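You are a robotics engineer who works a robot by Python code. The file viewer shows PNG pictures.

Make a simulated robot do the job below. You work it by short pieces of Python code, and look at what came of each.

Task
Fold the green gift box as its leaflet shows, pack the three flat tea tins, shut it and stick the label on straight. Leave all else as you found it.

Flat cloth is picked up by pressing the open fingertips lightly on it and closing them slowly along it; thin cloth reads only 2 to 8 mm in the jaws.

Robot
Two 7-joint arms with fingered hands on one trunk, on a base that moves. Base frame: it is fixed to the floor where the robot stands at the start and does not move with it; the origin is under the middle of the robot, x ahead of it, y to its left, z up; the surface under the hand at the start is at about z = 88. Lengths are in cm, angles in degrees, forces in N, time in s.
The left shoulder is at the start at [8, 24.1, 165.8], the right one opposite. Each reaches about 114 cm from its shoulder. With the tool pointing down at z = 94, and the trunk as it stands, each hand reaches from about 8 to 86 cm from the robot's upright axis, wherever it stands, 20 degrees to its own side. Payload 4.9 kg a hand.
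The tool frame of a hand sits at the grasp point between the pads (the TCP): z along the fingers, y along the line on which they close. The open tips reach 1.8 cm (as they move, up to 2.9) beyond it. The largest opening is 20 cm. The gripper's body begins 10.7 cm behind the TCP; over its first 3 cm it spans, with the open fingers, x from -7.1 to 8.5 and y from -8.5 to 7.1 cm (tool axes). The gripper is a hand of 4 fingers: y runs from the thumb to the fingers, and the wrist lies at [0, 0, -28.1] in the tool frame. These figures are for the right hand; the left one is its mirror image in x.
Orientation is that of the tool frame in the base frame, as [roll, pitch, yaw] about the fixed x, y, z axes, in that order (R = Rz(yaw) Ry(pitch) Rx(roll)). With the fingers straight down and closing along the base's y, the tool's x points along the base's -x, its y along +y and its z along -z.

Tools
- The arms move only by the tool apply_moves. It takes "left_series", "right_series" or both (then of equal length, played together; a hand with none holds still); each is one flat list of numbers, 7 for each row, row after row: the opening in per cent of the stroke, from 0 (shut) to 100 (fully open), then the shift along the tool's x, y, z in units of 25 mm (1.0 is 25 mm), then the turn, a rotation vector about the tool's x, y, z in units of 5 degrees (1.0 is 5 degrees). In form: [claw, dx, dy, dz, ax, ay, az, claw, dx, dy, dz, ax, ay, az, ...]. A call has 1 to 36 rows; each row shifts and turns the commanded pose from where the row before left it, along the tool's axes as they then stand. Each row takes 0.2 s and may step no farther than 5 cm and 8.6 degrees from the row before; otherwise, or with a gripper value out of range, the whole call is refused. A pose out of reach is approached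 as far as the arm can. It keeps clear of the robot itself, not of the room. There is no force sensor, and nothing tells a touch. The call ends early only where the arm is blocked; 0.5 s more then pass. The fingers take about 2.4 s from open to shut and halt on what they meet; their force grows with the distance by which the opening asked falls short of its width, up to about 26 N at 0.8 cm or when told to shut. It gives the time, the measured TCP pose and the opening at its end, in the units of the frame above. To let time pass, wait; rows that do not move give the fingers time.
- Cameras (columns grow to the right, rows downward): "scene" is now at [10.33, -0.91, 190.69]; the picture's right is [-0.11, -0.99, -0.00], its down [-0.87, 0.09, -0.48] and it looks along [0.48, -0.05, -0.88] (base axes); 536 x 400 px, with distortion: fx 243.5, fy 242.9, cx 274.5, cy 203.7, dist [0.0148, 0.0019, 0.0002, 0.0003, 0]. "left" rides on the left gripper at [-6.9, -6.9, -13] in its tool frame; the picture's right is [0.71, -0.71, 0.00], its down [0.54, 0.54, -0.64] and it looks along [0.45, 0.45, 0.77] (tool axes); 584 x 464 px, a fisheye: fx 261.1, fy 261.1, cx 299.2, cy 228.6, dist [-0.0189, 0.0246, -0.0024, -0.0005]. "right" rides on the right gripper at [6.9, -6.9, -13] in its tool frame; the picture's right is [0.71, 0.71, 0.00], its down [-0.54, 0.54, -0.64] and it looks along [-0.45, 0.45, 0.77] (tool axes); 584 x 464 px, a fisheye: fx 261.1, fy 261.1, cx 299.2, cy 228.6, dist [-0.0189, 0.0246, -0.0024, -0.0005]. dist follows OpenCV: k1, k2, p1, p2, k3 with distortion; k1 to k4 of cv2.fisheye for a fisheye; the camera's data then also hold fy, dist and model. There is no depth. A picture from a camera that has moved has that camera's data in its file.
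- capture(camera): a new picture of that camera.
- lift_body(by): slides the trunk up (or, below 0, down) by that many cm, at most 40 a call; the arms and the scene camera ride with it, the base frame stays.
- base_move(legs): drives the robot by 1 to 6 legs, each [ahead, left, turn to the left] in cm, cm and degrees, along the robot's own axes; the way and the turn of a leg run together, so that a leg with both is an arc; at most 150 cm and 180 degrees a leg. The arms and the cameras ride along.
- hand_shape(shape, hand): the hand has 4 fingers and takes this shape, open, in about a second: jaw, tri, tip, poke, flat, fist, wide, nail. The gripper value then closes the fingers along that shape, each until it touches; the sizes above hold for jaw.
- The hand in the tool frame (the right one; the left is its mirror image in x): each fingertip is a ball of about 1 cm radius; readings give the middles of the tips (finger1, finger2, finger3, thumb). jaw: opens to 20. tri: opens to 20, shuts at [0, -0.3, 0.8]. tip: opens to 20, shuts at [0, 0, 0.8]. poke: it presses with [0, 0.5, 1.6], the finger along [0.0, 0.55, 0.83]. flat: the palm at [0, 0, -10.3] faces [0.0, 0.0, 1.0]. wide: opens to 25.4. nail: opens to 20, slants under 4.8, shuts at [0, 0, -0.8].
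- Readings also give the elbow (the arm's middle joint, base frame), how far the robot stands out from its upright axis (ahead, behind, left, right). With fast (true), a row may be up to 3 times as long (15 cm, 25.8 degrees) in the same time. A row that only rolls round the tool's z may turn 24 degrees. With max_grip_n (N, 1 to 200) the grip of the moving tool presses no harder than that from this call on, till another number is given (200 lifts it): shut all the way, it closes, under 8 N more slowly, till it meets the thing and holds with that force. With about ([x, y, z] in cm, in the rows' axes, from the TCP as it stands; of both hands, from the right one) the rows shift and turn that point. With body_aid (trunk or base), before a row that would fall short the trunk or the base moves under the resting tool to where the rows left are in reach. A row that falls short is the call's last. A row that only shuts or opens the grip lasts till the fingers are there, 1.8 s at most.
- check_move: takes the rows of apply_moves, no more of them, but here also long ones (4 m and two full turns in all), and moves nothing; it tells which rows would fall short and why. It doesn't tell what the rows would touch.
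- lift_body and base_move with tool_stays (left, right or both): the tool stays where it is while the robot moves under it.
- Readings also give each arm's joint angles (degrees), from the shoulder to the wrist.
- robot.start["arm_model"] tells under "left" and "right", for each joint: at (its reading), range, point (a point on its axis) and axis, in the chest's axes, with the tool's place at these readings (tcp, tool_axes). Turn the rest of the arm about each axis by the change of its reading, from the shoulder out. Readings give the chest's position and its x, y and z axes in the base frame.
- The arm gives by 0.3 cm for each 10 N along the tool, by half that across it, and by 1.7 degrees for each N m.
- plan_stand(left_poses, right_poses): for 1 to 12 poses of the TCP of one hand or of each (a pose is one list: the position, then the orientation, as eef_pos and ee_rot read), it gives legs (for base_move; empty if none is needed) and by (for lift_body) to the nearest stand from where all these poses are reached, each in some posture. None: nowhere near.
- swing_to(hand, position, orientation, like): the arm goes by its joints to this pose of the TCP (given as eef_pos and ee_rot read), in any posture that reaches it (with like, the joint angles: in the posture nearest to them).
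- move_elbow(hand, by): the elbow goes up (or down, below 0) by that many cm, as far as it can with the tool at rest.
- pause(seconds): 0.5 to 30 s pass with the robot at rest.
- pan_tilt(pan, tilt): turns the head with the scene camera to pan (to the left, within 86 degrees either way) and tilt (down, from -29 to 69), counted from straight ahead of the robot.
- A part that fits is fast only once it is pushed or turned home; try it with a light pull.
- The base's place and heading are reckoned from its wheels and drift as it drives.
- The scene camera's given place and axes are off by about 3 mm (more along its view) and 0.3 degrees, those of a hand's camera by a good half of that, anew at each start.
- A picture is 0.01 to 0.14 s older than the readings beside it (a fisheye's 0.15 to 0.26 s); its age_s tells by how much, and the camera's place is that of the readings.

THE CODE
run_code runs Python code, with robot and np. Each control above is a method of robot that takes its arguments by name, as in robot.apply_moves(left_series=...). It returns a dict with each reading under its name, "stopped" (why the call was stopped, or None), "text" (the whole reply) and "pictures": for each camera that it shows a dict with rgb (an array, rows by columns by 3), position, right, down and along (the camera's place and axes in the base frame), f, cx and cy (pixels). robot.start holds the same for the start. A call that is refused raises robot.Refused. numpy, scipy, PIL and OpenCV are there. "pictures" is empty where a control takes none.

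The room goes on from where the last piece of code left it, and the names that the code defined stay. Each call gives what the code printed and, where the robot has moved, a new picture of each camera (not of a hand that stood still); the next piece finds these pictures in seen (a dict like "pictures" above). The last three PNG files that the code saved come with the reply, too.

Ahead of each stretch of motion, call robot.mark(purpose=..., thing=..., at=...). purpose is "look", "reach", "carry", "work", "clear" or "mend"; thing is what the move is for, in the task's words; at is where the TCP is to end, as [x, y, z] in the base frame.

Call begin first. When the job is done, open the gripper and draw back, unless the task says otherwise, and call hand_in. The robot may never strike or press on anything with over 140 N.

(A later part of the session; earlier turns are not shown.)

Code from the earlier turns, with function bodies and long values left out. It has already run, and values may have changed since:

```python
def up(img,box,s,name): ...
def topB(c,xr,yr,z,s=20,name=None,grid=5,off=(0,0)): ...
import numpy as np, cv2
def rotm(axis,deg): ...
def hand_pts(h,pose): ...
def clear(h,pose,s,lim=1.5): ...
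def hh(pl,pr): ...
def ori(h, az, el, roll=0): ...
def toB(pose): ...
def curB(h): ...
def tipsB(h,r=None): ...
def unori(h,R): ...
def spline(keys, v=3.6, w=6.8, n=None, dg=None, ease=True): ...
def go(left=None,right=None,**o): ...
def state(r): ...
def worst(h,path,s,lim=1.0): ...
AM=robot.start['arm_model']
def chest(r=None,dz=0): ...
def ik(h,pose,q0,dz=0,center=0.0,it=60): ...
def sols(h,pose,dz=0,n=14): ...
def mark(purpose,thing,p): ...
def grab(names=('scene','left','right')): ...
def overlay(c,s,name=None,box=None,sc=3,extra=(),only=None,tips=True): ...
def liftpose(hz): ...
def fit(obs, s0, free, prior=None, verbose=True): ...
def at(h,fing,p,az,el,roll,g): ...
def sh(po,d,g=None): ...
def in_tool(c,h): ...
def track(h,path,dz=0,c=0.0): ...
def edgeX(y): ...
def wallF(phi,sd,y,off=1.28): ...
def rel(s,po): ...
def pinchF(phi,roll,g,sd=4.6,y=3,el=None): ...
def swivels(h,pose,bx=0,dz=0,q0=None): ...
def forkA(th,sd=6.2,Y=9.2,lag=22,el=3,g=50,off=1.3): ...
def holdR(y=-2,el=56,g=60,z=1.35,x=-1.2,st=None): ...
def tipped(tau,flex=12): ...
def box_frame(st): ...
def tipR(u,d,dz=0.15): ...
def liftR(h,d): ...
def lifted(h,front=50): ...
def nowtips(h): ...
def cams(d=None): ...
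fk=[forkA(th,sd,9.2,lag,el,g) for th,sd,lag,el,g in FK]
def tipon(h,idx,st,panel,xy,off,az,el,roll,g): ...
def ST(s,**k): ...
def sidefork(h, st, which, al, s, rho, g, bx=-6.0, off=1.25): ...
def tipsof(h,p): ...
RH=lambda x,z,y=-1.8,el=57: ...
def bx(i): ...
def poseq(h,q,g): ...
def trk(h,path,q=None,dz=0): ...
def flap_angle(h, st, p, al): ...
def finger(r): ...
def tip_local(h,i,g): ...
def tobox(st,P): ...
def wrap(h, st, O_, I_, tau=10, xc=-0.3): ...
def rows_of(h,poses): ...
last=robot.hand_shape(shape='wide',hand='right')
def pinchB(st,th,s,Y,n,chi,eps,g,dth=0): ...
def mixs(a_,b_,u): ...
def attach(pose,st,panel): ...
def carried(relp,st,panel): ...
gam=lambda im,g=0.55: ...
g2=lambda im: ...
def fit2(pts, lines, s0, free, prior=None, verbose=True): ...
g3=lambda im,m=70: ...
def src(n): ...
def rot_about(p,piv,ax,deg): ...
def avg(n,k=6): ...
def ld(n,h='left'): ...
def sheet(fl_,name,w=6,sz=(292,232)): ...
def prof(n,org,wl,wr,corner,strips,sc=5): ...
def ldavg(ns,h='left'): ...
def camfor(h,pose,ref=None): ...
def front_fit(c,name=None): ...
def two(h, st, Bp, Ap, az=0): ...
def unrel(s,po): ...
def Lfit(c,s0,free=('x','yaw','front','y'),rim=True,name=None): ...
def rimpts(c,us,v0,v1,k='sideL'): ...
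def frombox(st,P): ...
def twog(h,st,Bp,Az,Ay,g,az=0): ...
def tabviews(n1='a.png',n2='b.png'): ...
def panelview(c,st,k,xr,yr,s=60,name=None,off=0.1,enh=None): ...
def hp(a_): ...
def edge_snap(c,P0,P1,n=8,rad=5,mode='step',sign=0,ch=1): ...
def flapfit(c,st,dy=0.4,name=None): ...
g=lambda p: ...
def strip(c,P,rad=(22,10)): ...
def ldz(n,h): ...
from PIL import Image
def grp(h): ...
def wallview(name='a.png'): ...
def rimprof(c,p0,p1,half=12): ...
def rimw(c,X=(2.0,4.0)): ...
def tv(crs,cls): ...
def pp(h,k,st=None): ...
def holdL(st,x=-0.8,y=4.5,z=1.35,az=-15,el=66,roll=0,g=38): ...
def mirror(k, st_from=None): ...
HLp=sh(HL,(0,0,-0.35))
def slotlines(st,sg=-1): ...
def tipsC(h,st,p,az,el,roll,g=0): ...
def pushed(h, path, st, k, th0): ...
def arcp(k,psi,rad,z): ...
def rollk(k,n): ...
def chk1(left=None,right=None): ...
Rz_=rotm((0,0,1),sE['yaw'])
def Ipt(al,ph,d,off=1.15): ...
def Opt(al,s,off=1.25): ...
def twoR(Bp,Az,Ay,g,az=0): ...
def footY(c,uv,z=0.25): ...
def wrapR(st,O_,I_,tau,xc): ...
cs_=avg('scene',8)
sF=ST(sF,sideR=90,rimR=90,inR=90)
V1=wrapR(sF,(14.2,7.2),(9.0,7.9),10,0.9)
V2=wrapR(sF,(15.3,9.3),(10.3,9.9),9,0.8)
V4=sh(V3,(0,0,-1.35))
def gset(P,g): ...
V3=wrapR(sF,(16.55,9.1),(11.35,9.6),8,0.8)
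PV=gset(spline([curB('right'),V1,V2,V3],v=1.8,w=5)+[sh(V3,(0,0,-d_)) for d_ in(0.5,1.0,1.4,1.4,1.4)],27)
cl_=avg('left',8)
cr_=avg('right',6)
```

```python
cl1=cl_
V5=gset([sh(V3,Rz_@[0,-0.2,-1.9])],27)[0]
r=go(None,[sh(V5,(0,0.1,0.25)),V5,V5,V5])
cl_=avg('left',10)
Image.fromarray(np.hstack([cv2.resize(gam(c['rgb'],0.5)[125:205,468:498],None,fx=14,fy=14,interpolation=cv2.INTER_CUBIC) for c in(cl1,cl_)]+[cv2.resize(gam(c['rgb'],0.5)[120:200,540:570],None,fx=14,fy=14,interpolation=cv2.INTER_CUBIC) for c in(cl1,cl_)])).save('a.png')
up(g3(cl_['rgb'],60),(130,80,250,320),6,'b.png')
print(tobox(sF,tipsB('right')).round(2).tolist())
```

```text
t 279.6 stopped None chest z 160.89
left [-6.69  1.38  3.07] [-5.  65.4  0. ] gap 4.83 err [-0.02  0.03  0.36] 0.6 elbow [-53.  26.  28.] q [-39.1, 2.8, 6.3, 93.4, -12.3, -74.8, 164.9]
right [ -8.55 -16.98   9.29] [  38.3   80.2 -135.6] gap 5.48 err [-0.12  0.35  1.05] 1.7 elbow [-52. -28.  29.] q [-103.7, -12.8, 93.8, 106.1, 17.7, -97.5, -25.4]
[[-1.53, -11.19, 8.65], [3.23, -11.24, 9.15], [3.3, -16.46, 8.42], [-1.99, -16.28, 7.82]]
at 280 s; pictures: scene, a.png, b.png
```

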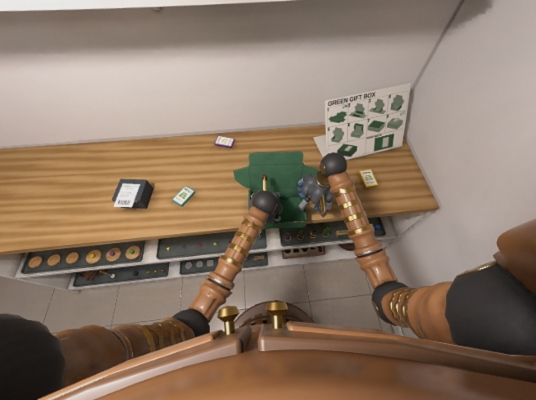

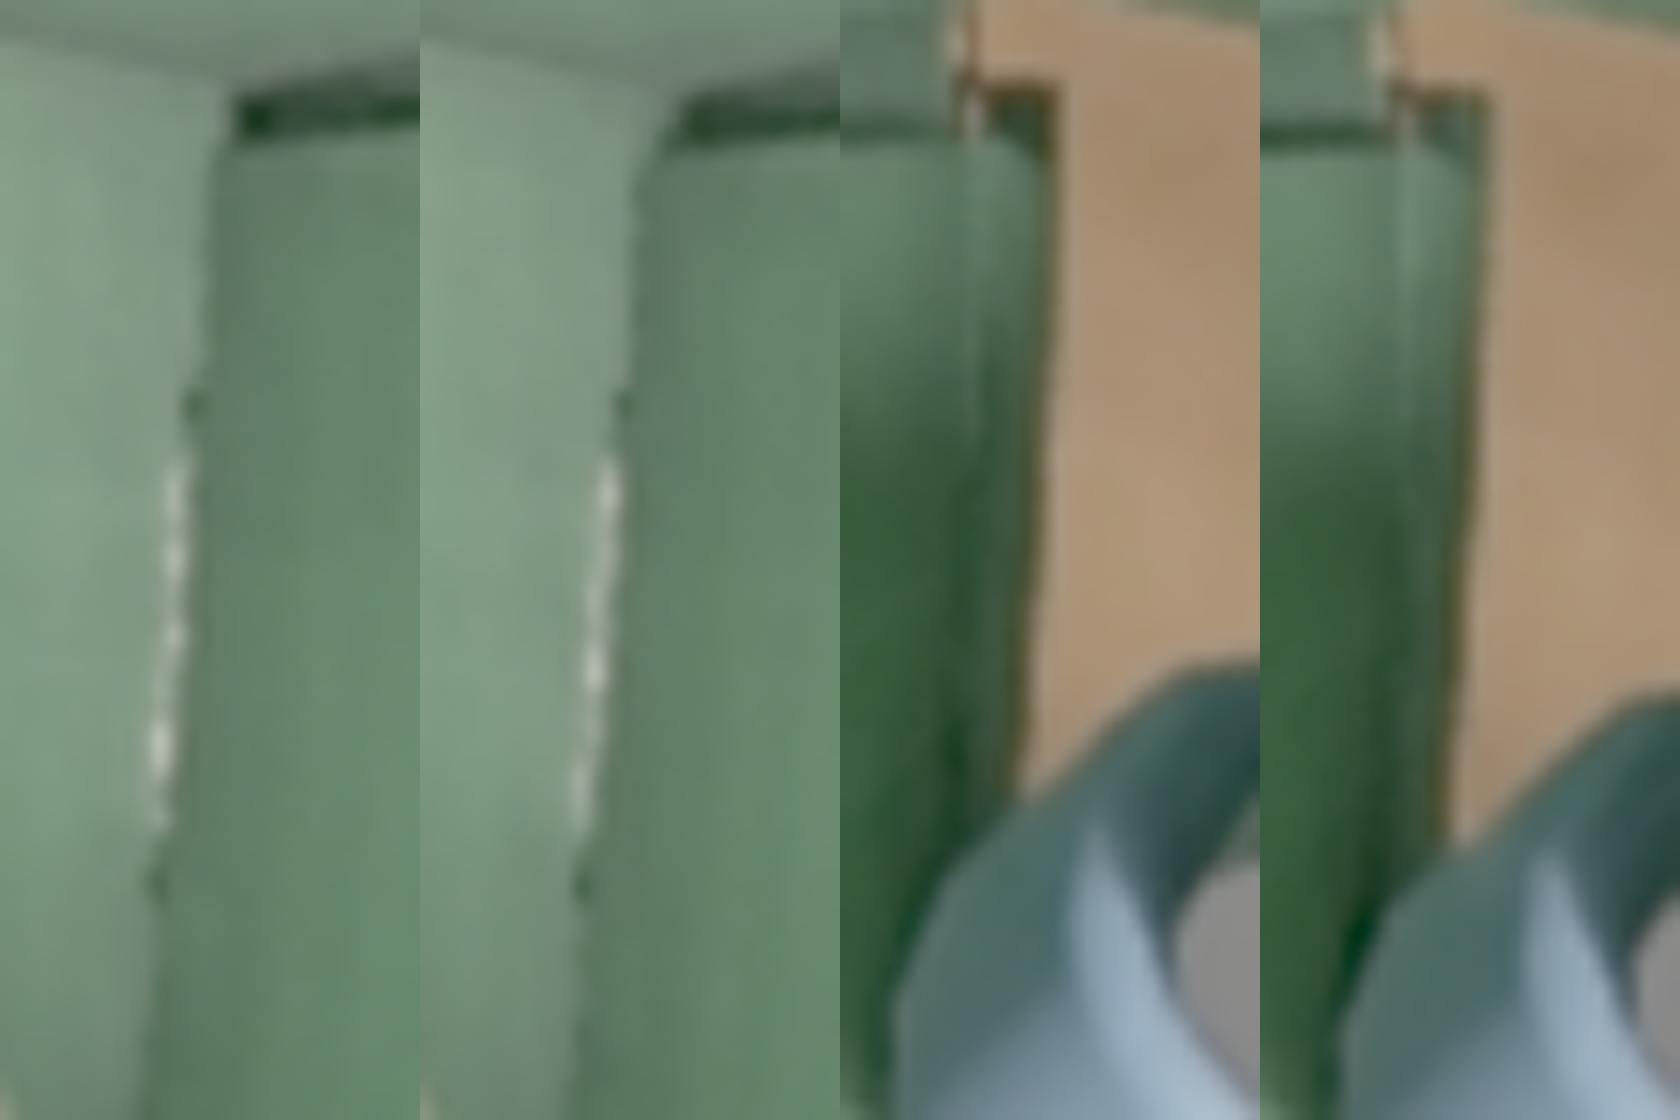

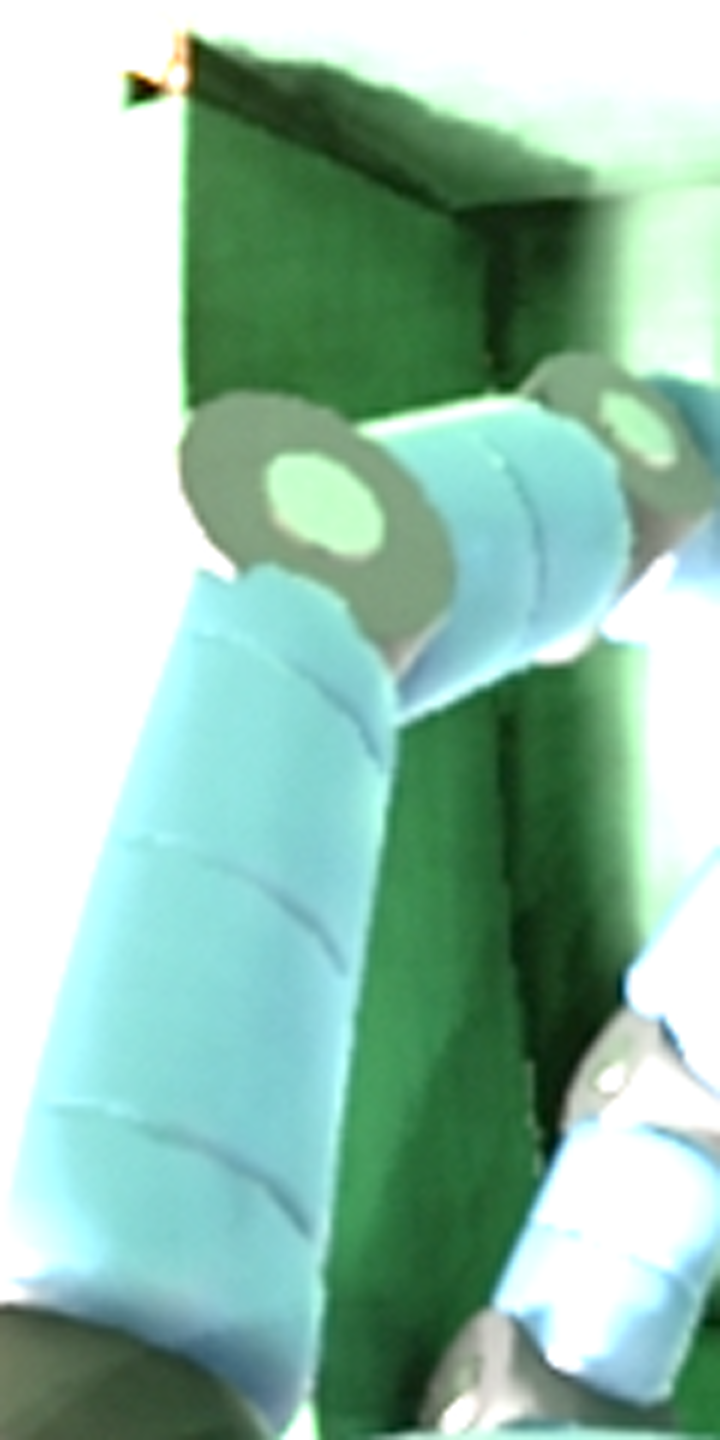

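```python
def down(h,p,camaz,g,tilt=0,tiltaz=0):
    # tool straight down, camera toward azimuth camaz; p = middle of the fingertips
    R=ori(h,camaz,90,0)
    if tilt: R=rotm((np.sin(np.radians(tiltaz)),-np.cos(np.radians(tiltaz)),0),tilt)@R
    return [np.array(p,float)-R@[0,0,0.8],R,g]
sG=ST(sF,x=-1.5,y=-3.0,yaw=-1.0)
def pushL(st,x,z=4.6,y=0,el=60): return rel(st,at('left',(0,3),[x,y,z],0,el,0,24))
c0=curB('left')
LK=[sh(c0,(0.2,-0.6,1.1)),pushL(sF,5.0,y=0.8),pushL(sF,6.5),pushL(mixs(sF,sG,0.5),6.72),pushL(sG,6.72)]
cr0=curB('right')
THY=np.array([4.8,-50.0])
RK=[sh(cr0,(-0.3,-1.0,3.6)),down('right',(-5,-30,14),180,40),down('right',(THY[0]-0.5,THY[1]+0.3,9.0),183,58)]
pl=spline([c0]+LK,v=1.2,w=5); pr=spline([cr0]+RK,v=3.2,w=6,n=len(pl)); print(len(pl),len(pr))
if len(pr)!=len(pl): pl=spline([c0]+LK,v=1.2,w=5,n=len(pr))
for i,(p,q_) in enumerate(zip(pl,pr)):
    u_=np.clip((tobox(sF,tipsof('left',p))[[0,3],0].mean()-6.72)/6.3,0,1); st_=mixs(sF,sG,u_)
    print(i,round(u_,2),clear('left',p,st_,1.0),clear('right',q_,st_,1.5),hh(p,q_))
print(chk1(pl,pr+[down('right',(THY[0],THY[1],1.15),183,58)]) if False else chk1(pl,pr)); print(chk1(None,pr+[down('right',(THY[0],THY[1],1.15),183,58)]))
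```

```text
12 12
0 0.0 {'base': (0.66, 13), 'front': (0.73, 17), 'inL': (0.99, 19), 'table': (0.84, 13)} {'sideR': (1.46, 13), 'rimR': (1.46, 13)} 5.8
1 0.0 {'base': (0.98, 27)} {} 6.5
2 0.0 {} {} 8.0
3 0.0 {} {'dustR': (0.11, 19)} 10.6
4 0.0 {} {'dustR': (1.4, 19)} 13.4
5 0.0 {'back': (0.34, 55), 'lid': (0.56, 51)} {} 16.0
6 0.16 {'back': (0.09, 41), 'lid': (0.3, 37)} {} 19.3
7 0.35 {'back': (0.08, 41), 'lid': (0.29, 37)} {} 22.4
8 0.54 {'back': (0.06, 55), 'lid': (0.27, 51)} {} 25.3
9 0.71 {'back': (0.04, 55), 'lid': (0.25, 51)} {} 28.0
10 0.86 {'back': (0.02, 55), 'lid': (0.24, 51)} {} 30.4
11 0.98 {'back': (0.0, 55), 'lid': (0.22, 51)} {} 32.4
right hand would fall short: row 3, 4, 5, 10, 11, 12 (row 3: joint 1 at its end (1 is at the shoulder); short by 0.9 cm and 1.0 degrees; another posture of the arm reaches the last pose; with body_aid the robot looks for a place from which the rows are in reach)
right hand would fall short: row 3, 4, 5, 6, 7, 8, 9, 10, 11, 12, 13 (row 3: joint 1 at its end (1 is at the shoulder); short by 0.9 cm and 1.0 degrees; another posture of the arm reaches the last pose; with body_aid the robot looks for a place from which the rows are in reach)
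at 280 s; pictures: scene
```

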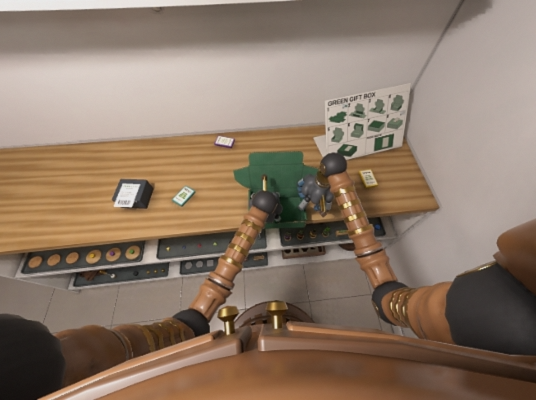

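```python
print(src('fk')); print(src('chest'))
TH0=down('right',(THY[0]-0.5,THY[1]+0.3,9.0),183,58); TH1=down('right',(THY[0],THY[1],1.15),183,58)
sols('right',TH0); sols('right',TH1)
def fkB(h,q,dz=0,g=0):
    cp,cR=chest(None,dz); t,Rt=fk(h,q)[:2]; return toB((cR@t+cp,cR@Rt,g))
for k in ([sh(cr0,(-0.3,-1.0,3.6)),down('right',(-12,-30,14),180,40),down('right',(-10,-44,13),180,50),TH0],[sh(cr0,(-0.3,-1.0,3.6)),down('right',(-14,-24,13),180,40),down('right',(-12,-40,13),180,50),TH0]):
    P_=spline([cr0]+k,v=3.4,w=6); Q,E,err,mg=trk('right',P_); print(Q[::2].round(0),err); print(chk1(None,P_+[TH1]))
```

```text
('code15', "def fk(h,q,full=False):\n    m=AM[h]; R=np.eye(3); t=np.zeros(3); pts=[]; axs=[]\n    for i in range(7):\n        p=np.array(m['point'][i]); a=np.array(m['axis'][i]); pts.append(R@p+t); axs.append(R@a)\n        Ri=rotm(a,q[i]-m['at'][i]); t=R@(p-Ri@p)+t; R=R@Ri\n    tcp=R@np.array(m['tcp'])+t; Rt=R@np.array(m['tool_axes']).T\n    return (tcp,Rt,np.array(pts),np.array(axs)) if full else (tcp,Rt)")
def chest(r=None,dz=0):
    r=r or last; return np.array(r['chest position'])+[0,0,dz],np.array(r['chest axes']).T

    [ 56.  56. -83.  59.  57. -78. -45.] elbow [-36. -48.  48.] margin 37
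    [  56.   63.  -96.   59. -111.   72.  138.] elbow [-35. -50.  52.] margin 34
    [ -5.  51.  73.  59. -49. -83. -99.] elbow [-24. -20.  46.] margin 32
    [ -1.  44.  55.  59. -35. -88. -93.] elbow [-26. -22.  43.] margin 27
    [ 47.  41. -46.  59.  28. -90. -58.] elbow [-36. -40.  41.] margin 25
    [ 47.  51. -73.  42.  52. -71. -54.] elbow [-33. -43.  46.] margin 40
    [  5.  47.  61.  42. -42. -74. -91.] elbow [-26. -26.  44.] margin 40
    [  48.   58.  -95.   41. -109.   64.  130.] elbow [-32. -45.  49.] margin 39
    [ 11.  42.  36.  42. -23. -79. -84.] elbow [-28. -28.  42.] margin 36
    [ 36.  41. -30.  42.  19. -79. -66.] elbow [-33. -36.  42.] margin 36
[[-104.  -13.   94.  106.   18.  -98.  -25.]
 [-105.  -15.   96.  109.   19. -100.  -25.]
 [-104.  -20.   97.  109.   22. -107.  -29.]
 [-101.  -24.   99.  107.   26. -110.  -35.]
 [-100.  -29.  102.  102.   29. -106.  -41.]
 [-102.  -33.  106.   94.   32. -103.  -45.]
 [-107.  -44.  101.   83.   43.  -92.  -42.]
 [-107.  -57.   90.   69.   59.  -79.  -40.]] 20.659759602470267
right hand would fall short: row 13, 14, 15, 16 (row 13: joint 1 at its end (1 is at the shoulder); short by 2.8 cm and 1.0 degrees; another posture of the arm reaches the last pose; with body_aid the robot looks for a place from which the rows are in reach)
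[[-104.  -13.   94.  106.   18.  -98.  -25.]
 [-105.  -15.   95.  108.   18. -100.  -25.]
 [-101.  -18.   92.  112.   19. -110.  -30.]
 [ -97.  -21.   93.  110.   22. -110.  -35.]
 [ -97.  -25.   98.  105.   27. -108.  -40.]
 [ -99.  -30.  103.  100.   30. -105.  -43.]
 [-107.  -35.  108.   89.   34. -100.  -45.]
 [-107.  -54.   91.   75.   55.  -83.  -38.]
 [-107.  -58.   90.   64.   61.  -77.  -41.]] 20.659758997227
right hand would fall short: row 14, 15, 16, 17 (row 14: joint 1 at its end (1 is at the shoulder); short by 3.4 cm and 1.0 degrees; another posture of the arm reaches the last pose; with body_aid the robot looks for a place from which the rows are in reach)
at 280 s; pictures: scene
```

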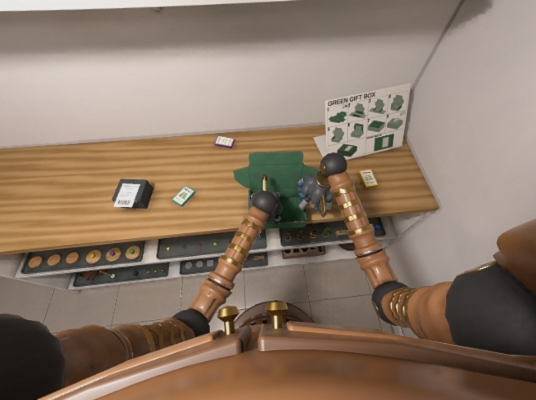

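```python
RS=down('right',(-12,-29,13),180,45)
P0=spline([cr0,sh(cr0,(-0.8,-0.8,3.4)),RS],v=3,w=6); print(len(P0),chk1(None,P0),worst('right',P0[1:],sF,1.5))
Q,E,err,mg=trk('right',P0); qa=Q[-1]; print(qa.round(0))
for seed_ in([-1,44,55,59,-35,-88,-93],[-5,51,73,59,-49,-83,-99],[15,38,20,59,-12,-92,-78],[47,41,-46,59,28,-90,-58]):
    qb=ik('right',TH0,seed_)[0]; print('goal',qb.round(0))
    for u in np.linspace(0,1,9)[1:-1]:
        p=fkB('right',qa+(qb-qa)*u,g=45); C_,r_=hand_pts('right',p); print('  ',p[0].round(0),unori('right',p[1]),'maxX',(C_[:,0]+r_).max().round(0),'minY',(C_[:,1]-r_).min().round(0),'minz',(C_[:,2]-r_).min().round(0),clear('right',p,sF,4),hh(HLp,p))
```

```text
6 every row is in reach {}
[-102.  -23.   97.  107.   24. -109.  -34.]
goal [ -1.  44.  55.  59. -35. -88. -93.]
   [-16. -31.   6.] [158.3  84.9 -17.5] maxX -8.0 minY -38.0 minz 4.0 {'table': (3.98, 41)} 18.7
   [-20. -30.   0.] [149.9  80.7 -23.6] maxX -10.0 minY -38.0 minz -2.0 {'table': (-0.12, 25)} 18.4
   [-20. -28.  -3.] [141.8  77.8 -31. ] maxX -10.0 minY -37.0 minz -6.0 {'table': (-1.03, 22)} 17.4
   [-17. -26.  -5.] [133.9  76.4 -39.7] maxX -7.0 minY -36.0 minz -8.0 {'table': (-1.17, 32)} 16.3
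   [-12. -26.  -4.] [126.2  76.8 -49.2] maxX -3.0 minY -37.0 minz -7.0 {'table': (-1.16, 32)} 16.3
   [ -6. -30.  -2.] [118.4  79.2 -59.5] maxX 3.0 minY -40.0 minz -4.0 {'table': (-1.03, 36)} 19.8
   [  0. -38.   3.] [110.4  83.7 -70.1] maxX 8.0 minY -47.0 minz 1.0 {'table': (0.73, 41)} 26.6
goal [ -5.  51.  73.  59. -49. -83. -99.]
   [-16. -32.   6.] [161.   86.4 -13.6] maxX -8.0 minY -39.0 minz 4.0 {} 19.5
   [-19. -32.   0.] [154.   83.  -17.3] maxX -10.0 minY -40.0 minz -2.0 {'table': (-0.61, 26)} 19.9
   [-20. -30.  -4.] [146.7  80.3 -23.3] maxX -10.0 minY -39.0 minz -6.0 {'table': (-1.07, 21)} 19.6
   [-18. -29.  -6.] [139.6  78.7 -30.9] maxX -8.0 minY -38.0 minz -8.0 {'table': (-1.17, 32)} 18.7
   [-13. -29.  -5.] [132.4  78.7 -40.1] maxX -4.0 minY -38.0 minz -8.0 {'table': (-1.17, 32)} 18.4
   [ -7. -32.  -3.] [125.3  80.4 -50.2] maxX 2.0 minY -41.0 minz -5.0 {'table': (-1.06, 35)} 21.1
   [ -1. -39.   2.] [118.   84.2 -61.2] maxX 7.0 minY -47.0 minz 0.0 {'table': (0.12, 41)} 27.2
goal [ 15.  36.  20.  59. -12. -94. -81.]
   [-18. -29.   6.] [152.4  82.4 -24.8] maxX -9.0 minY -37.0 minz 3.0 {'table': (3.17, 41)} 17.0
   [-21. -26.  -0.] [142.9  76.5 -33.2] maxX -10.0 minY -35.0 minz -3.0 {'table': (1.04, 23)} 15.3
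   [-21. -22.  -3.] [133.9  72.7 -42.5] maxX -9.0 minY -33.0 minz -7.0 {'base': (1.55, 21), 'front': (2.77, 22), 'earFR': (1.69, 19), 'sideR': (1.44, 19), 'rimR': (3.67, 57), 'inR': (2.08, 19), 'table': (-0.46, 33)} 12.4
   [-17. -19.  -4.] [125.2  71.3 -52.5] maxX -6.0 minY -32.0 minz -8.0 {'base': (-1.06, 21), 'front': (2.69, 2), 'earBR': (-0.03, 19), 'earFR': (-0.88, 19), 'sideR': (-1.13, 19), 'rimR': (1.51, 57), 'inR': (-0.49, 19), 'table': (-1.17, 32)} 10.8
   [-11. -20.  -3.] [116.5  72.3 -63. ] maxX -1.0 minY -33.0 minz -6.0 {'base': (-0.74, 22), 'front': (0.82, 9), 'back': (1.44, 19), 'lid': (3.58, 17), 'dustR': (2.01, 58), 'earBR': (-0.65, 19), 'earFR': (0.37, 9), 'sideR': (-0.92, 22), 'rimR': (1.45, 16), 'inR': (-0.28, 22), 'table': (-1.15, 33)} 10.8
   [ -4. -25.   0.] [107.5  75.9 -73.7] maxX 5.0 minY -37.0 minz -3.0 {'dustR': (0.71, 57), 'table': (-1.0, 27)} 15.7
   [  2. -36.   4.] [ 98.2  81.9 -84.3] maxX 10.0 minY -45.0 minz 2.0 {'table': (2.01, 41)} 24.6
goal [ 47.  41. -46.  59.  28. -90. -58.]
   [-20. -23.   4.] [137.1  77.4 -42.4] maxX -10.0 minY -32.0 minz 1.0 {'front': (3.4, 25), 'earFR': (2.21, 21), 'sideR': (1.92, 21), 'rimR': (1.92, 21), 'inR': (2.55, 21), 'table': (2.48, 41)} 11.7
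   [-22. -13.  -0.] [126.5  67.6 -53.8] maxX -10.0 minY -27.0 minz -4.0 {'base': (0.61, 25), 'front': (-0.96, 22), 'earFR': (1.87, 15), 'sideR': (1.59, 59), 'rimR': (1.4, 15), 'inR': (1.4, 15), 'table': (1.54, 33)} 3.8
   [-19.  -5.  -0.] [116.6  61.3 -65.7] maxX -8.0 minY -22.0 minz -4.0 {'base': (-0.76, 27), 'front': (-0.8, 61), 'earBR': (3.29, 60), 'earFR': (-0.61, 61), 'sideR': (-0.92, 61), 'rimR': (-0.92, 61), 'inR': (-0.78, 60), 'table': (-1.07, 35)} -0.5
   [-12.  -1.   2.] [107.1  59.1 -77.9] maxX -2.0 minY -20.0 minz -2.0 {'base': (-1.04, 39), 'front': (-1.2, 47), 'back': (2.97, 33), 'lid': (2.74, 59), 'tuck': (3.0, 68), 'dustR': (3.93, 68), 'earBL': (3.62, 23), 'earBR': (3.6, 61), 'earFL': (3.82, 25), 'earFR': (3.1, 61), 'sideL': (3.87, 23), 'sideR': (2.62, 61), 'rimL': (3.59, 23), 'rimR': (2.21, 61), 'inL': (3.23, 23), 'inR': (2.21, 61), 'table': (-1.0, 40)} -4.0
   [-2. -3.  6.] [ 97.5  61.1 -89.7] maxX 6.0 minY -22.0 minz 2.0 {'base': (2.17, 55), 'back': (-0.9, 27), 'lid': (-2.84, 58), 'tuck': (-1.84, 67), 'dustR': (-1.19, 61), 'earBR': (2.16, 47), 'earFR': (2.79, 47), 'sideR': (2.18, 47), 'rimR': (1.55, 47), 'inR': (1.55, 47), 'table': (2.33, 41)} -1.8
   [  5. -13.   9.] [  87.3   67.3 -100.8] maxX 13.0 minY -29.0 minz 5.0 {'back': (0.97, 13), 'lid': (-2.2, 56), 'tuck': (-1.75, 56), 'dustR': (-2.58, 63), 'earBR': (1.88, 54), 'sideR': (2.05, 54), 'rimR': (2.47, 53), 'inR': (2.68, 54)} 4.9
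   [  8. -29.  10.] [  76.    77.1 -110.8] maxX 16.0 minY -40.0 minz 7.0 {'dustR': (2.93, 5)} 20.0
at 280 s; pictures: scene
```

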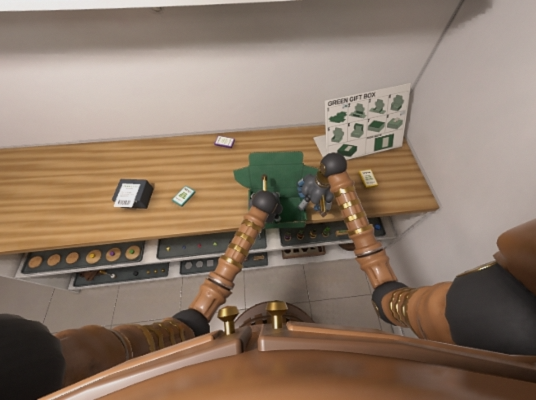

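```python
print(np.round(AM['right']['axis'],2).tolist(),np.round(AM['right']['point'],1).tolist(),AM['right']['at'])
def nullscan(h,pose,q,steps=40,ds=4):
    out=[]
    for sg in(1,-1):
        q_=np.array(q,float); prev=None; L_=[]
        for i in range(steps):
            t,Rt,pts,axs=fk(h,q_,True); J=np.r_[np.cross(axs,t-pts).T/30,axs.T]; n=np.linalg.svd(J)[2][-1]
            if prev is None: n=n*sg*np.sign(n[0])
            elif n@prev<0: n=-n
            prev=n; q_,e,P_,mg=ik(h,pose,q_+n*ds*2); L_.append((q_.round(0),P_[3].round(1),round(mg)))
            if mg<=0: break
        out.append(L_)
    return out
for p_ in((-12,-29,13),(-16,-32,12),(-18,-36,11)):
    RS=down('right',p_,180,45); P0=spline([cr0,sh(cr0,(-0.8,-0.8,3.4)),RS],v=3,w=6); qa=trk('right',P0)[0][-1]; print(p_,qa.round(0))
    for o_ in nullscan('right',RS,qa,30)[0][::3]: print('    ',o_)
```

```text
[[0.0, -0.0, -1.0], [-0.81, -0.58, -0.0], [0.57, -0.8, -0.17], [0.47, 0.15, 0.87], [0.52, 0.75, -0.41], [0.83, -0.56, 0.01], [0.01, -0.0, -1.0]] [[7.3, -23.9, 11.1], [7.3, -23.9, 0.1], [15.0, -34.7, -2.2], [35.7, -57.4, -9.4], [45.5, -50.2, -15.9], [60.0, -29.1, -27.5], [60.0, -29.1, -34.5]] [54.56, 80.11, -118.22, 103.75, 72.04, -65.59, -34.36]
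(-12, -29, 13) [-102.  -23.   97.  107.   24. -109.  -34.]
     (array([-101.,  -26.,   93.,  107.,   28., -107.,  -30.]), array([-51.6, -37.8,  33.1]), 6)
     (array([-102.,  -39.,   84.,  107.,   39., -100.,  -18.]), array([-50. , -45.2,  38. ]), 5)
     (array([-105.,  -52.,   75.,  107.,   50.,  -90.,   -8.]), array([-46.9, -51.3,  44.7]), 2)
(-16, -32, 12) [ -87.  -21.   88.  111.   22. -109.  -39.]
     (array([ -87.,  -16.,   91.,  111.,   18., -111.,  -44.]), array([-56.1, -31.7,  30.1]), 4)
     (array([ -93.,   -7.,  104.,  111.,    7., -113.,  -54.]), array([-55. , -24.9,  28.7]), 2)
     (array([-107.,   -4.,  121.,  111.,    3., -113.,  -59.]), array([-54.4, -22.5,  28.5]), 0)
(-18, -36, 11) [ -79.  -23.   84.  111.   24. -107.  -43.]
     (array([ -78.,  -18.,   86.,  111.,   19., -109.,  -47.]), array([-58.3, -33.1,  30.5]), 6)
     (array([ -79.,   -7.,   95.,  111.,    7., -111.,  -60.]), array([-56.4, -25.1,  28.6]), 4)
     (array([ -92.,   -2.,  111.,  111.,    2., -112.,  -65.]), array([-55.3, -22. ,  28.4]), 3)
     (array([-107.,   -1.,  128.,  111.,    1., -112.,  -66.]), array([-55.1, -21.3,  28.3]), 0)
at 280 s; pictures: none, as the robot has not moved
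```

```python
for p_,el_ in(((-8,-36,11),62),((-8,-37,10),58),((-9,-37,10),55)):
    R_=ori('right',0,el_,180); RS=[np.array(p_,float),R_,50]
    P0=spline([cr0,sh(cr0,(-0.8,-1.0,3.2)),RS],v=3,w=6); qa=trk('right',P0)[0][-1]; print(p_,qa.round(0),chk1(None,P0))
    sc_=nullscan('right',RS,qa,40,3); al_=sc_[0]+sc_[1]; lo_=min(al_,key=lambda o:o[1][2]+0.01*abs(o[0][1])); print('   lowest',lo_)
    Q,E,err,mg=trk('right',spline([RS,TH0,TH1],v=3,w=6),q=lo_[0]); print('   ',Q[-1].round(0),round(err,1),round(mg),abs(np.diff(Q,axis=0)).max(0).round(0))
```

```text
(-8, -36, 11) [-66. -23.  71. 110.  22. -74. -44.] every row is in reach
   lowest (array([ -3.,  -4.,  25., 110.,  12., -80., -67.]), array([-58.8, -20.4,  28.1]), 35)
    [ 15.  40.  25.  42. -16. -80. -81.] 0.0 19 [ 3.  8.  2. 10.  6.  6.  4.]
(-8, -37, 10) [-63. -25.  66. 109.  23. -66. -44.] every row is in reach
   lowest (array([ 24.,  -6.,   2., 109.,  14., -75., -72.]), array([-59.6, -18.6,  28. ]), 38)
    [ 25.  39.  -0.  42.   0. -81. -74.] 0.0 20 [ 0.  8.  1. 10.  3.  7.  1.]
(-9, -37, 10) [-59. -29.  61. 111.  23. -61. -42.] every row is in reach
   lowest (array([ 24.,  -8.,   3., 111.,  17., -71., -74.]), array([-61.6, -17.8,  28.1]), 36)
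    [ 25.  39.   1.  42.  -0. -81. -74.] 0.0 20 [ 0.  8.  1. 11.  4.  8.  1.]
at 280 s; pictures: scene
```

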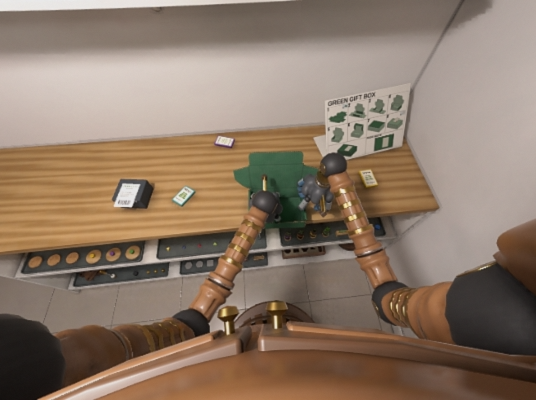

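```python
RS=[np.array((-8,-37,10.)),ori('right',0,58,180),50]
pl=spline([c0]+LK,v=1.1,w=5); pr=spline([cr0,sh(cr0,(-0.8,-1.0,3.4)),RS],n=len(pl)-2); pr+=[pr[-1]]*2
for i,(p,q_) in enumerate(zip(pl,pr)):
    u_=np.clip((tobox(sF,tipsof('left',p))[[0,3],0].mean()-6.72)/6.3,0,1); st_=mixs(sF,sG,u_)
    d=clear('right',q_,st_,2); print(i,d) if d else None
print(len(pl),chk1(pl,pr))
mark('carry','gift box',pl[-1][0])
r=go(pl,pr)
cl_=avg('left',4); cs_=avg('scene',6)
overlay(dict(cl_,rgb=gam(cl_['rgb'],0.5)),sG,'a.png',sc=2)
overlay(dict(cs_,rgb=gam(cs_['rgb'],0.8)),sG,'b.png',box=(220,125,360,230),sc=10)
```

```text
0 {'earBR': (1.47, 27), 'earFR': (1.01, 13), 'sideR': (0.51, 13), 'rimR': (0.51, 13), 'inR': (0.61, 13)}
14 every row is in reach
t 282.8 stopped None chest z 160.7
left [ 2.76 -2.93  3.94] [-0.5 59.7  0.6] gap 4.76 err [ 0.03  0.15 -0.15] 0.4 elbow [-46.  20.  30.] q [-38.3, 13.7, 5.9, 79.5, -18.6, -67.7, 170.5]
right [ -8.05 -36.98  10.11] [ 1.000e-01  5.810e+01 -1.799e+02] gap 9.97 err [-0.05  0.02  0.11] 0.1 elbow [-65. -38.  33.] q [-62.9, -28.0, 64.4, 111.2, 23.0, -65.4, -40.9]
at 283 s; pictures: scene, right, left, a.png, b.png
```

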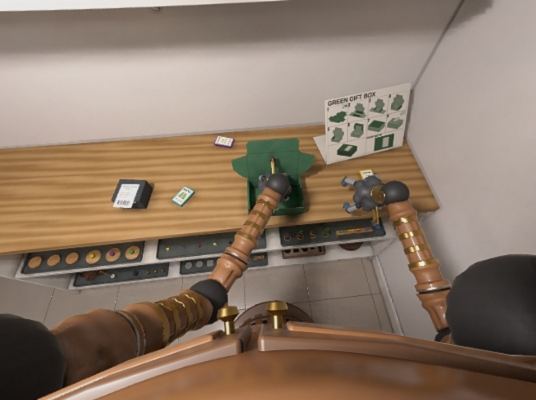

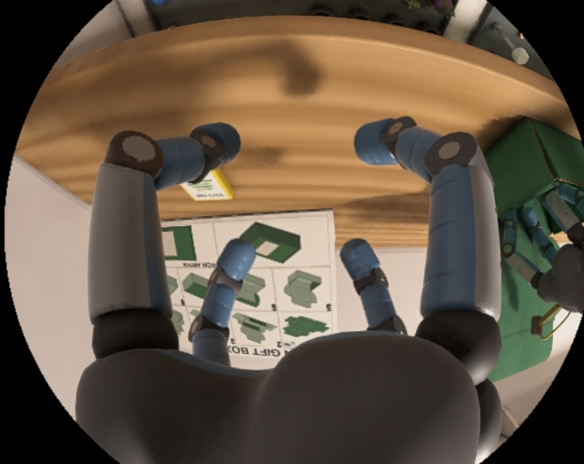

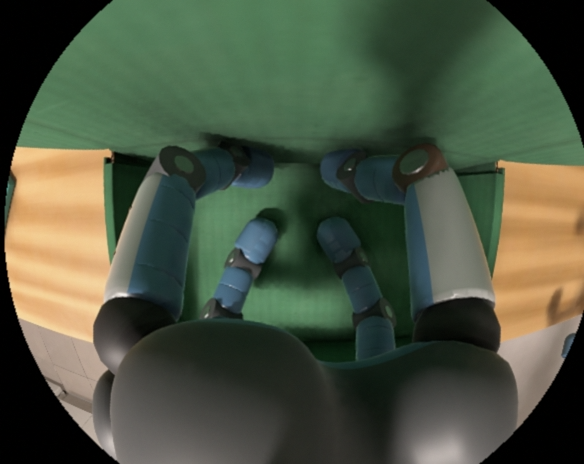

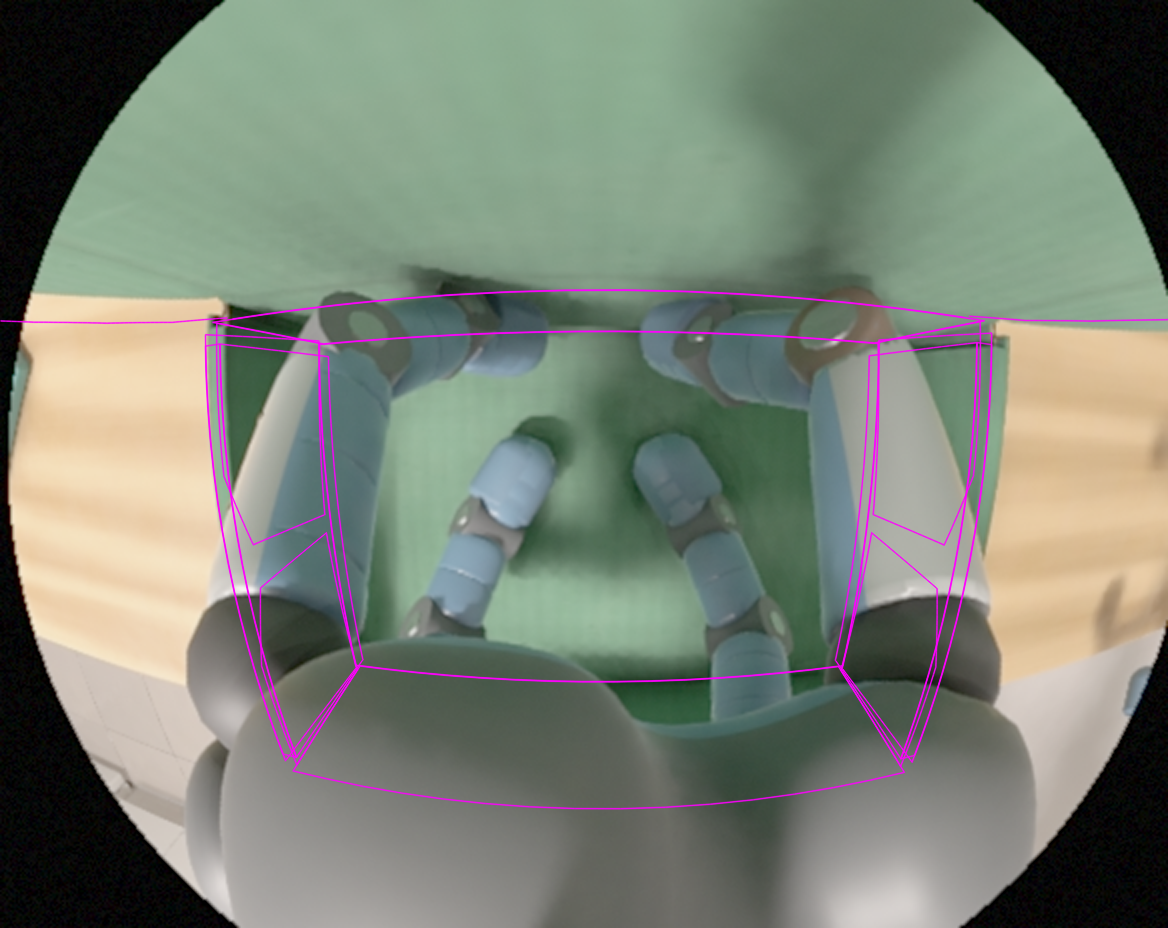

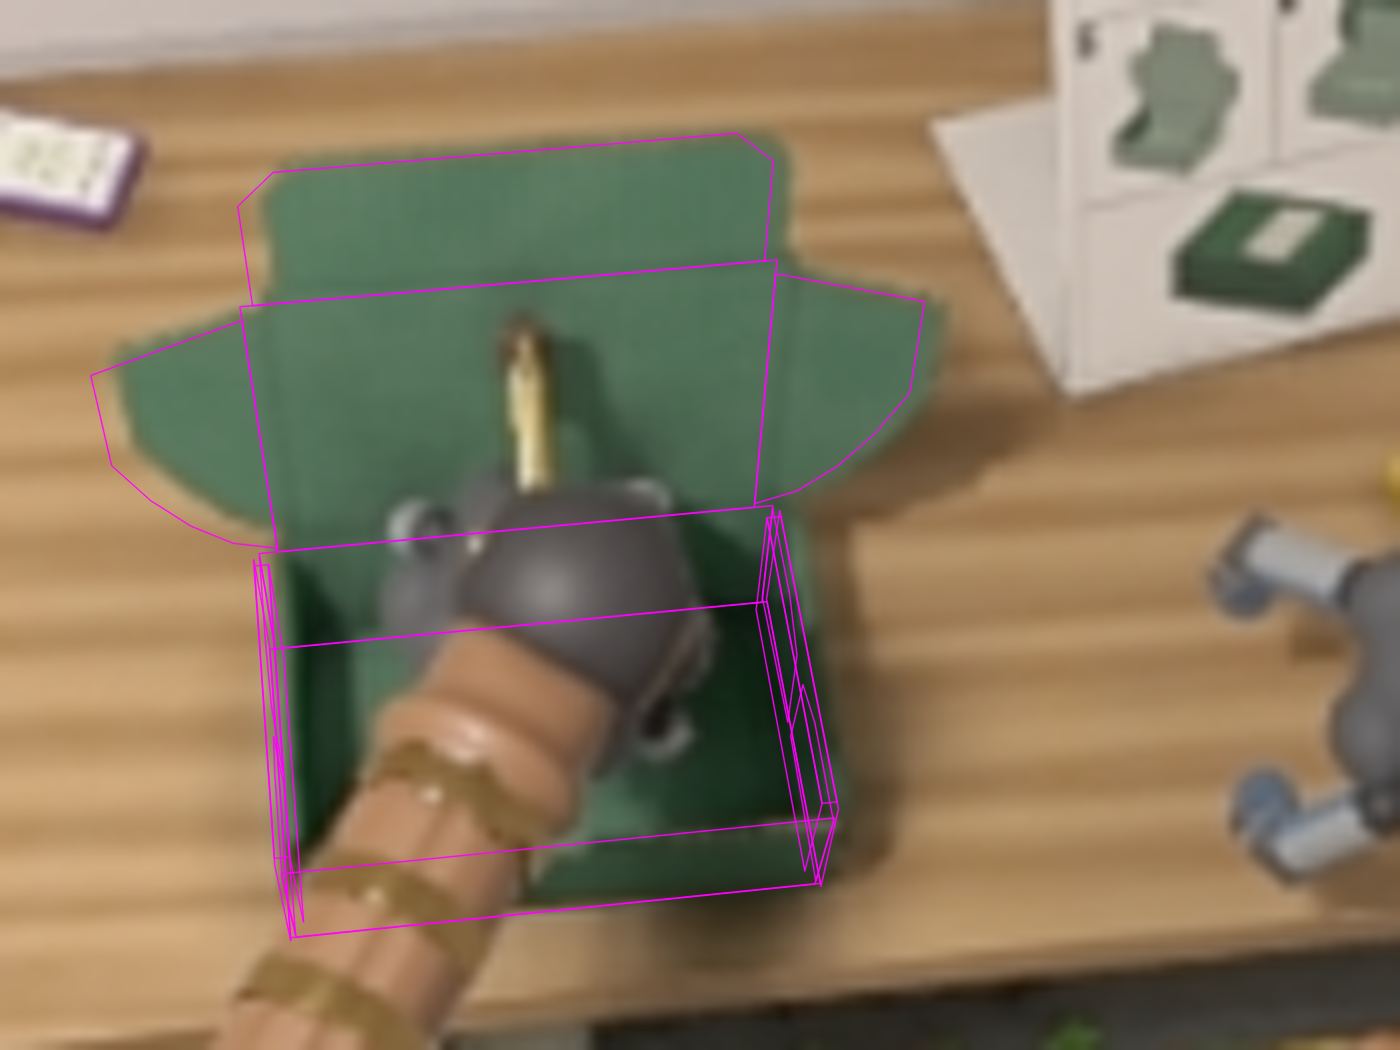

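```python
sG=ST(sG,x=-1.6,y=-3.4,yaw=-2.8)
mark('reach','yellow tea tin',TH0[0])
r=robot.move_elbow(hand='right',by=-5.5); last=r; state(r); print(r['text'][:300])
MINT=np.array([6.3,38.15]); MI0=down('left',(MINT[0]-0.5,MINT[1]-0.3,9.0),-40,58); MI1=down('left',(MINT[0],MINT[1],1.15),-40,58)
c0=curB('left'); cr0=curB('right')
LK=[sh(c0,(-1.8,0.3,2.5)),[c0[0]+[-4.5,2.5,9.0],ori('left',-8,64,8),28],[np.array([-3.0,18,14.0]),ori('left',-22,76,8),42],MI0]
pl=spline([c0]+LK,v=3.6,w=6.5,dg=6); pr=spline([cr0,TH0],n=len(pl))
print(len(pl),worst('left',pl[1:],sG,2),chk1(pl,pr)); print(chk1(pl+[MI1],pr+[TH1]))
```

```text
t 284.7 stopped None chest z 160.77
left [ 2.74 -2.92  3.94] [-0.5 59.7  0.6] gap 4.76 err [ 0.01  0.15 -0.15] 0.4 elbow [-46.  20.  30.] q [-38.4, 13.7, 5.9, 79.4, -18.7, -67.6, 170.6]
right [ -8.06 -36.99  10.1 ] [1.0e-01 5.8e+01 1.8e+02] gap 9.98 err [-0.06  0.01  0.1 ] 0.1 elbow [-62. -25.  29.] q [-32.6, -11.6, 50.1, 111.1, 17.9, -72.5, -61.3]
time_s: 284.7
left_eef_pos: [73.89, -2.47, 91.94]
left_ee_rot: [-157.8, 21.1, -118.7]
left_finger_gap: 4.76
left_shape: jaw
left_fingertips: [[-3.45, -0.04, 0.8], [0.03, 3.44, 0.83], [3.44, 0.04, 0.9], [-0.06, -3.45, 0.77]]
left_joint angles: [-38.4, 13.7, 5.9, 79.4, -18.7, -67.6, 170.6]
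left_elbow:
16 {} every row is in reach
every row is in reach
at 285 s; pictures: scene
```

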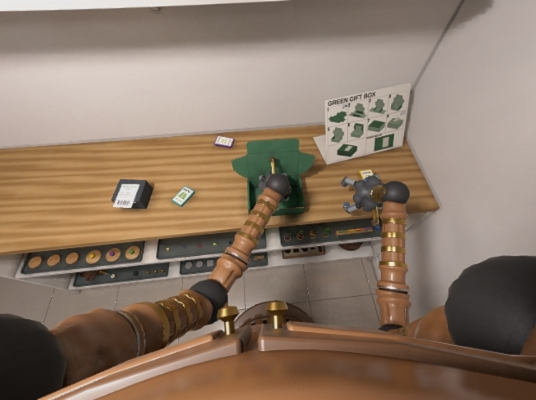

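```python
mark('reach','mint and yellow tea tins',MI0[0])
r=go(pl,pr)
cl_=avg('left',4); cr_=avg('right',4); cs_=avg('scene',6)
topB(dict(cl_,rgb=gam(cl_['rgb'],0.8)),(-2,15),(30,47),1.5,s=50,name='a.png',grid=1)
topB(dict(cr_,rgb=gam(cr_['rgb'],0.8)),(-3,13),(-58,-42),1.5,s=50,name='b.png',grid=1)
overlay(dict(cs_,rgb=gam(cs_['rgb'],0.8)),sG,'c.png',box=(220,125,360,230),sc=10)
```

```text
t 289.0 stopped None chest z 160.84
left [ 5.88 37.87  9.73] [ 5.  89.8 45. ] gap 11.53 err [ 0.08  0.02 -0.07] 0.2 elbow [-35.  28.  34.] q [-6.0, 25.5, 22.0, 77.5, -9.3, -100.7, 80.2]
right [  4.4  -49.66   9.66] [164.7  89.8 -18.4] gap 11.51 err [ 0.1   0.04 -0.14] 0.2 elbow [-28. -23.  40.] q [1.1, 39.9, 46.8, 62.6, -27.8, -92.0, -90.7]
at 289 s; pictures: scene, right, left, a.png, b.png, c.png
```

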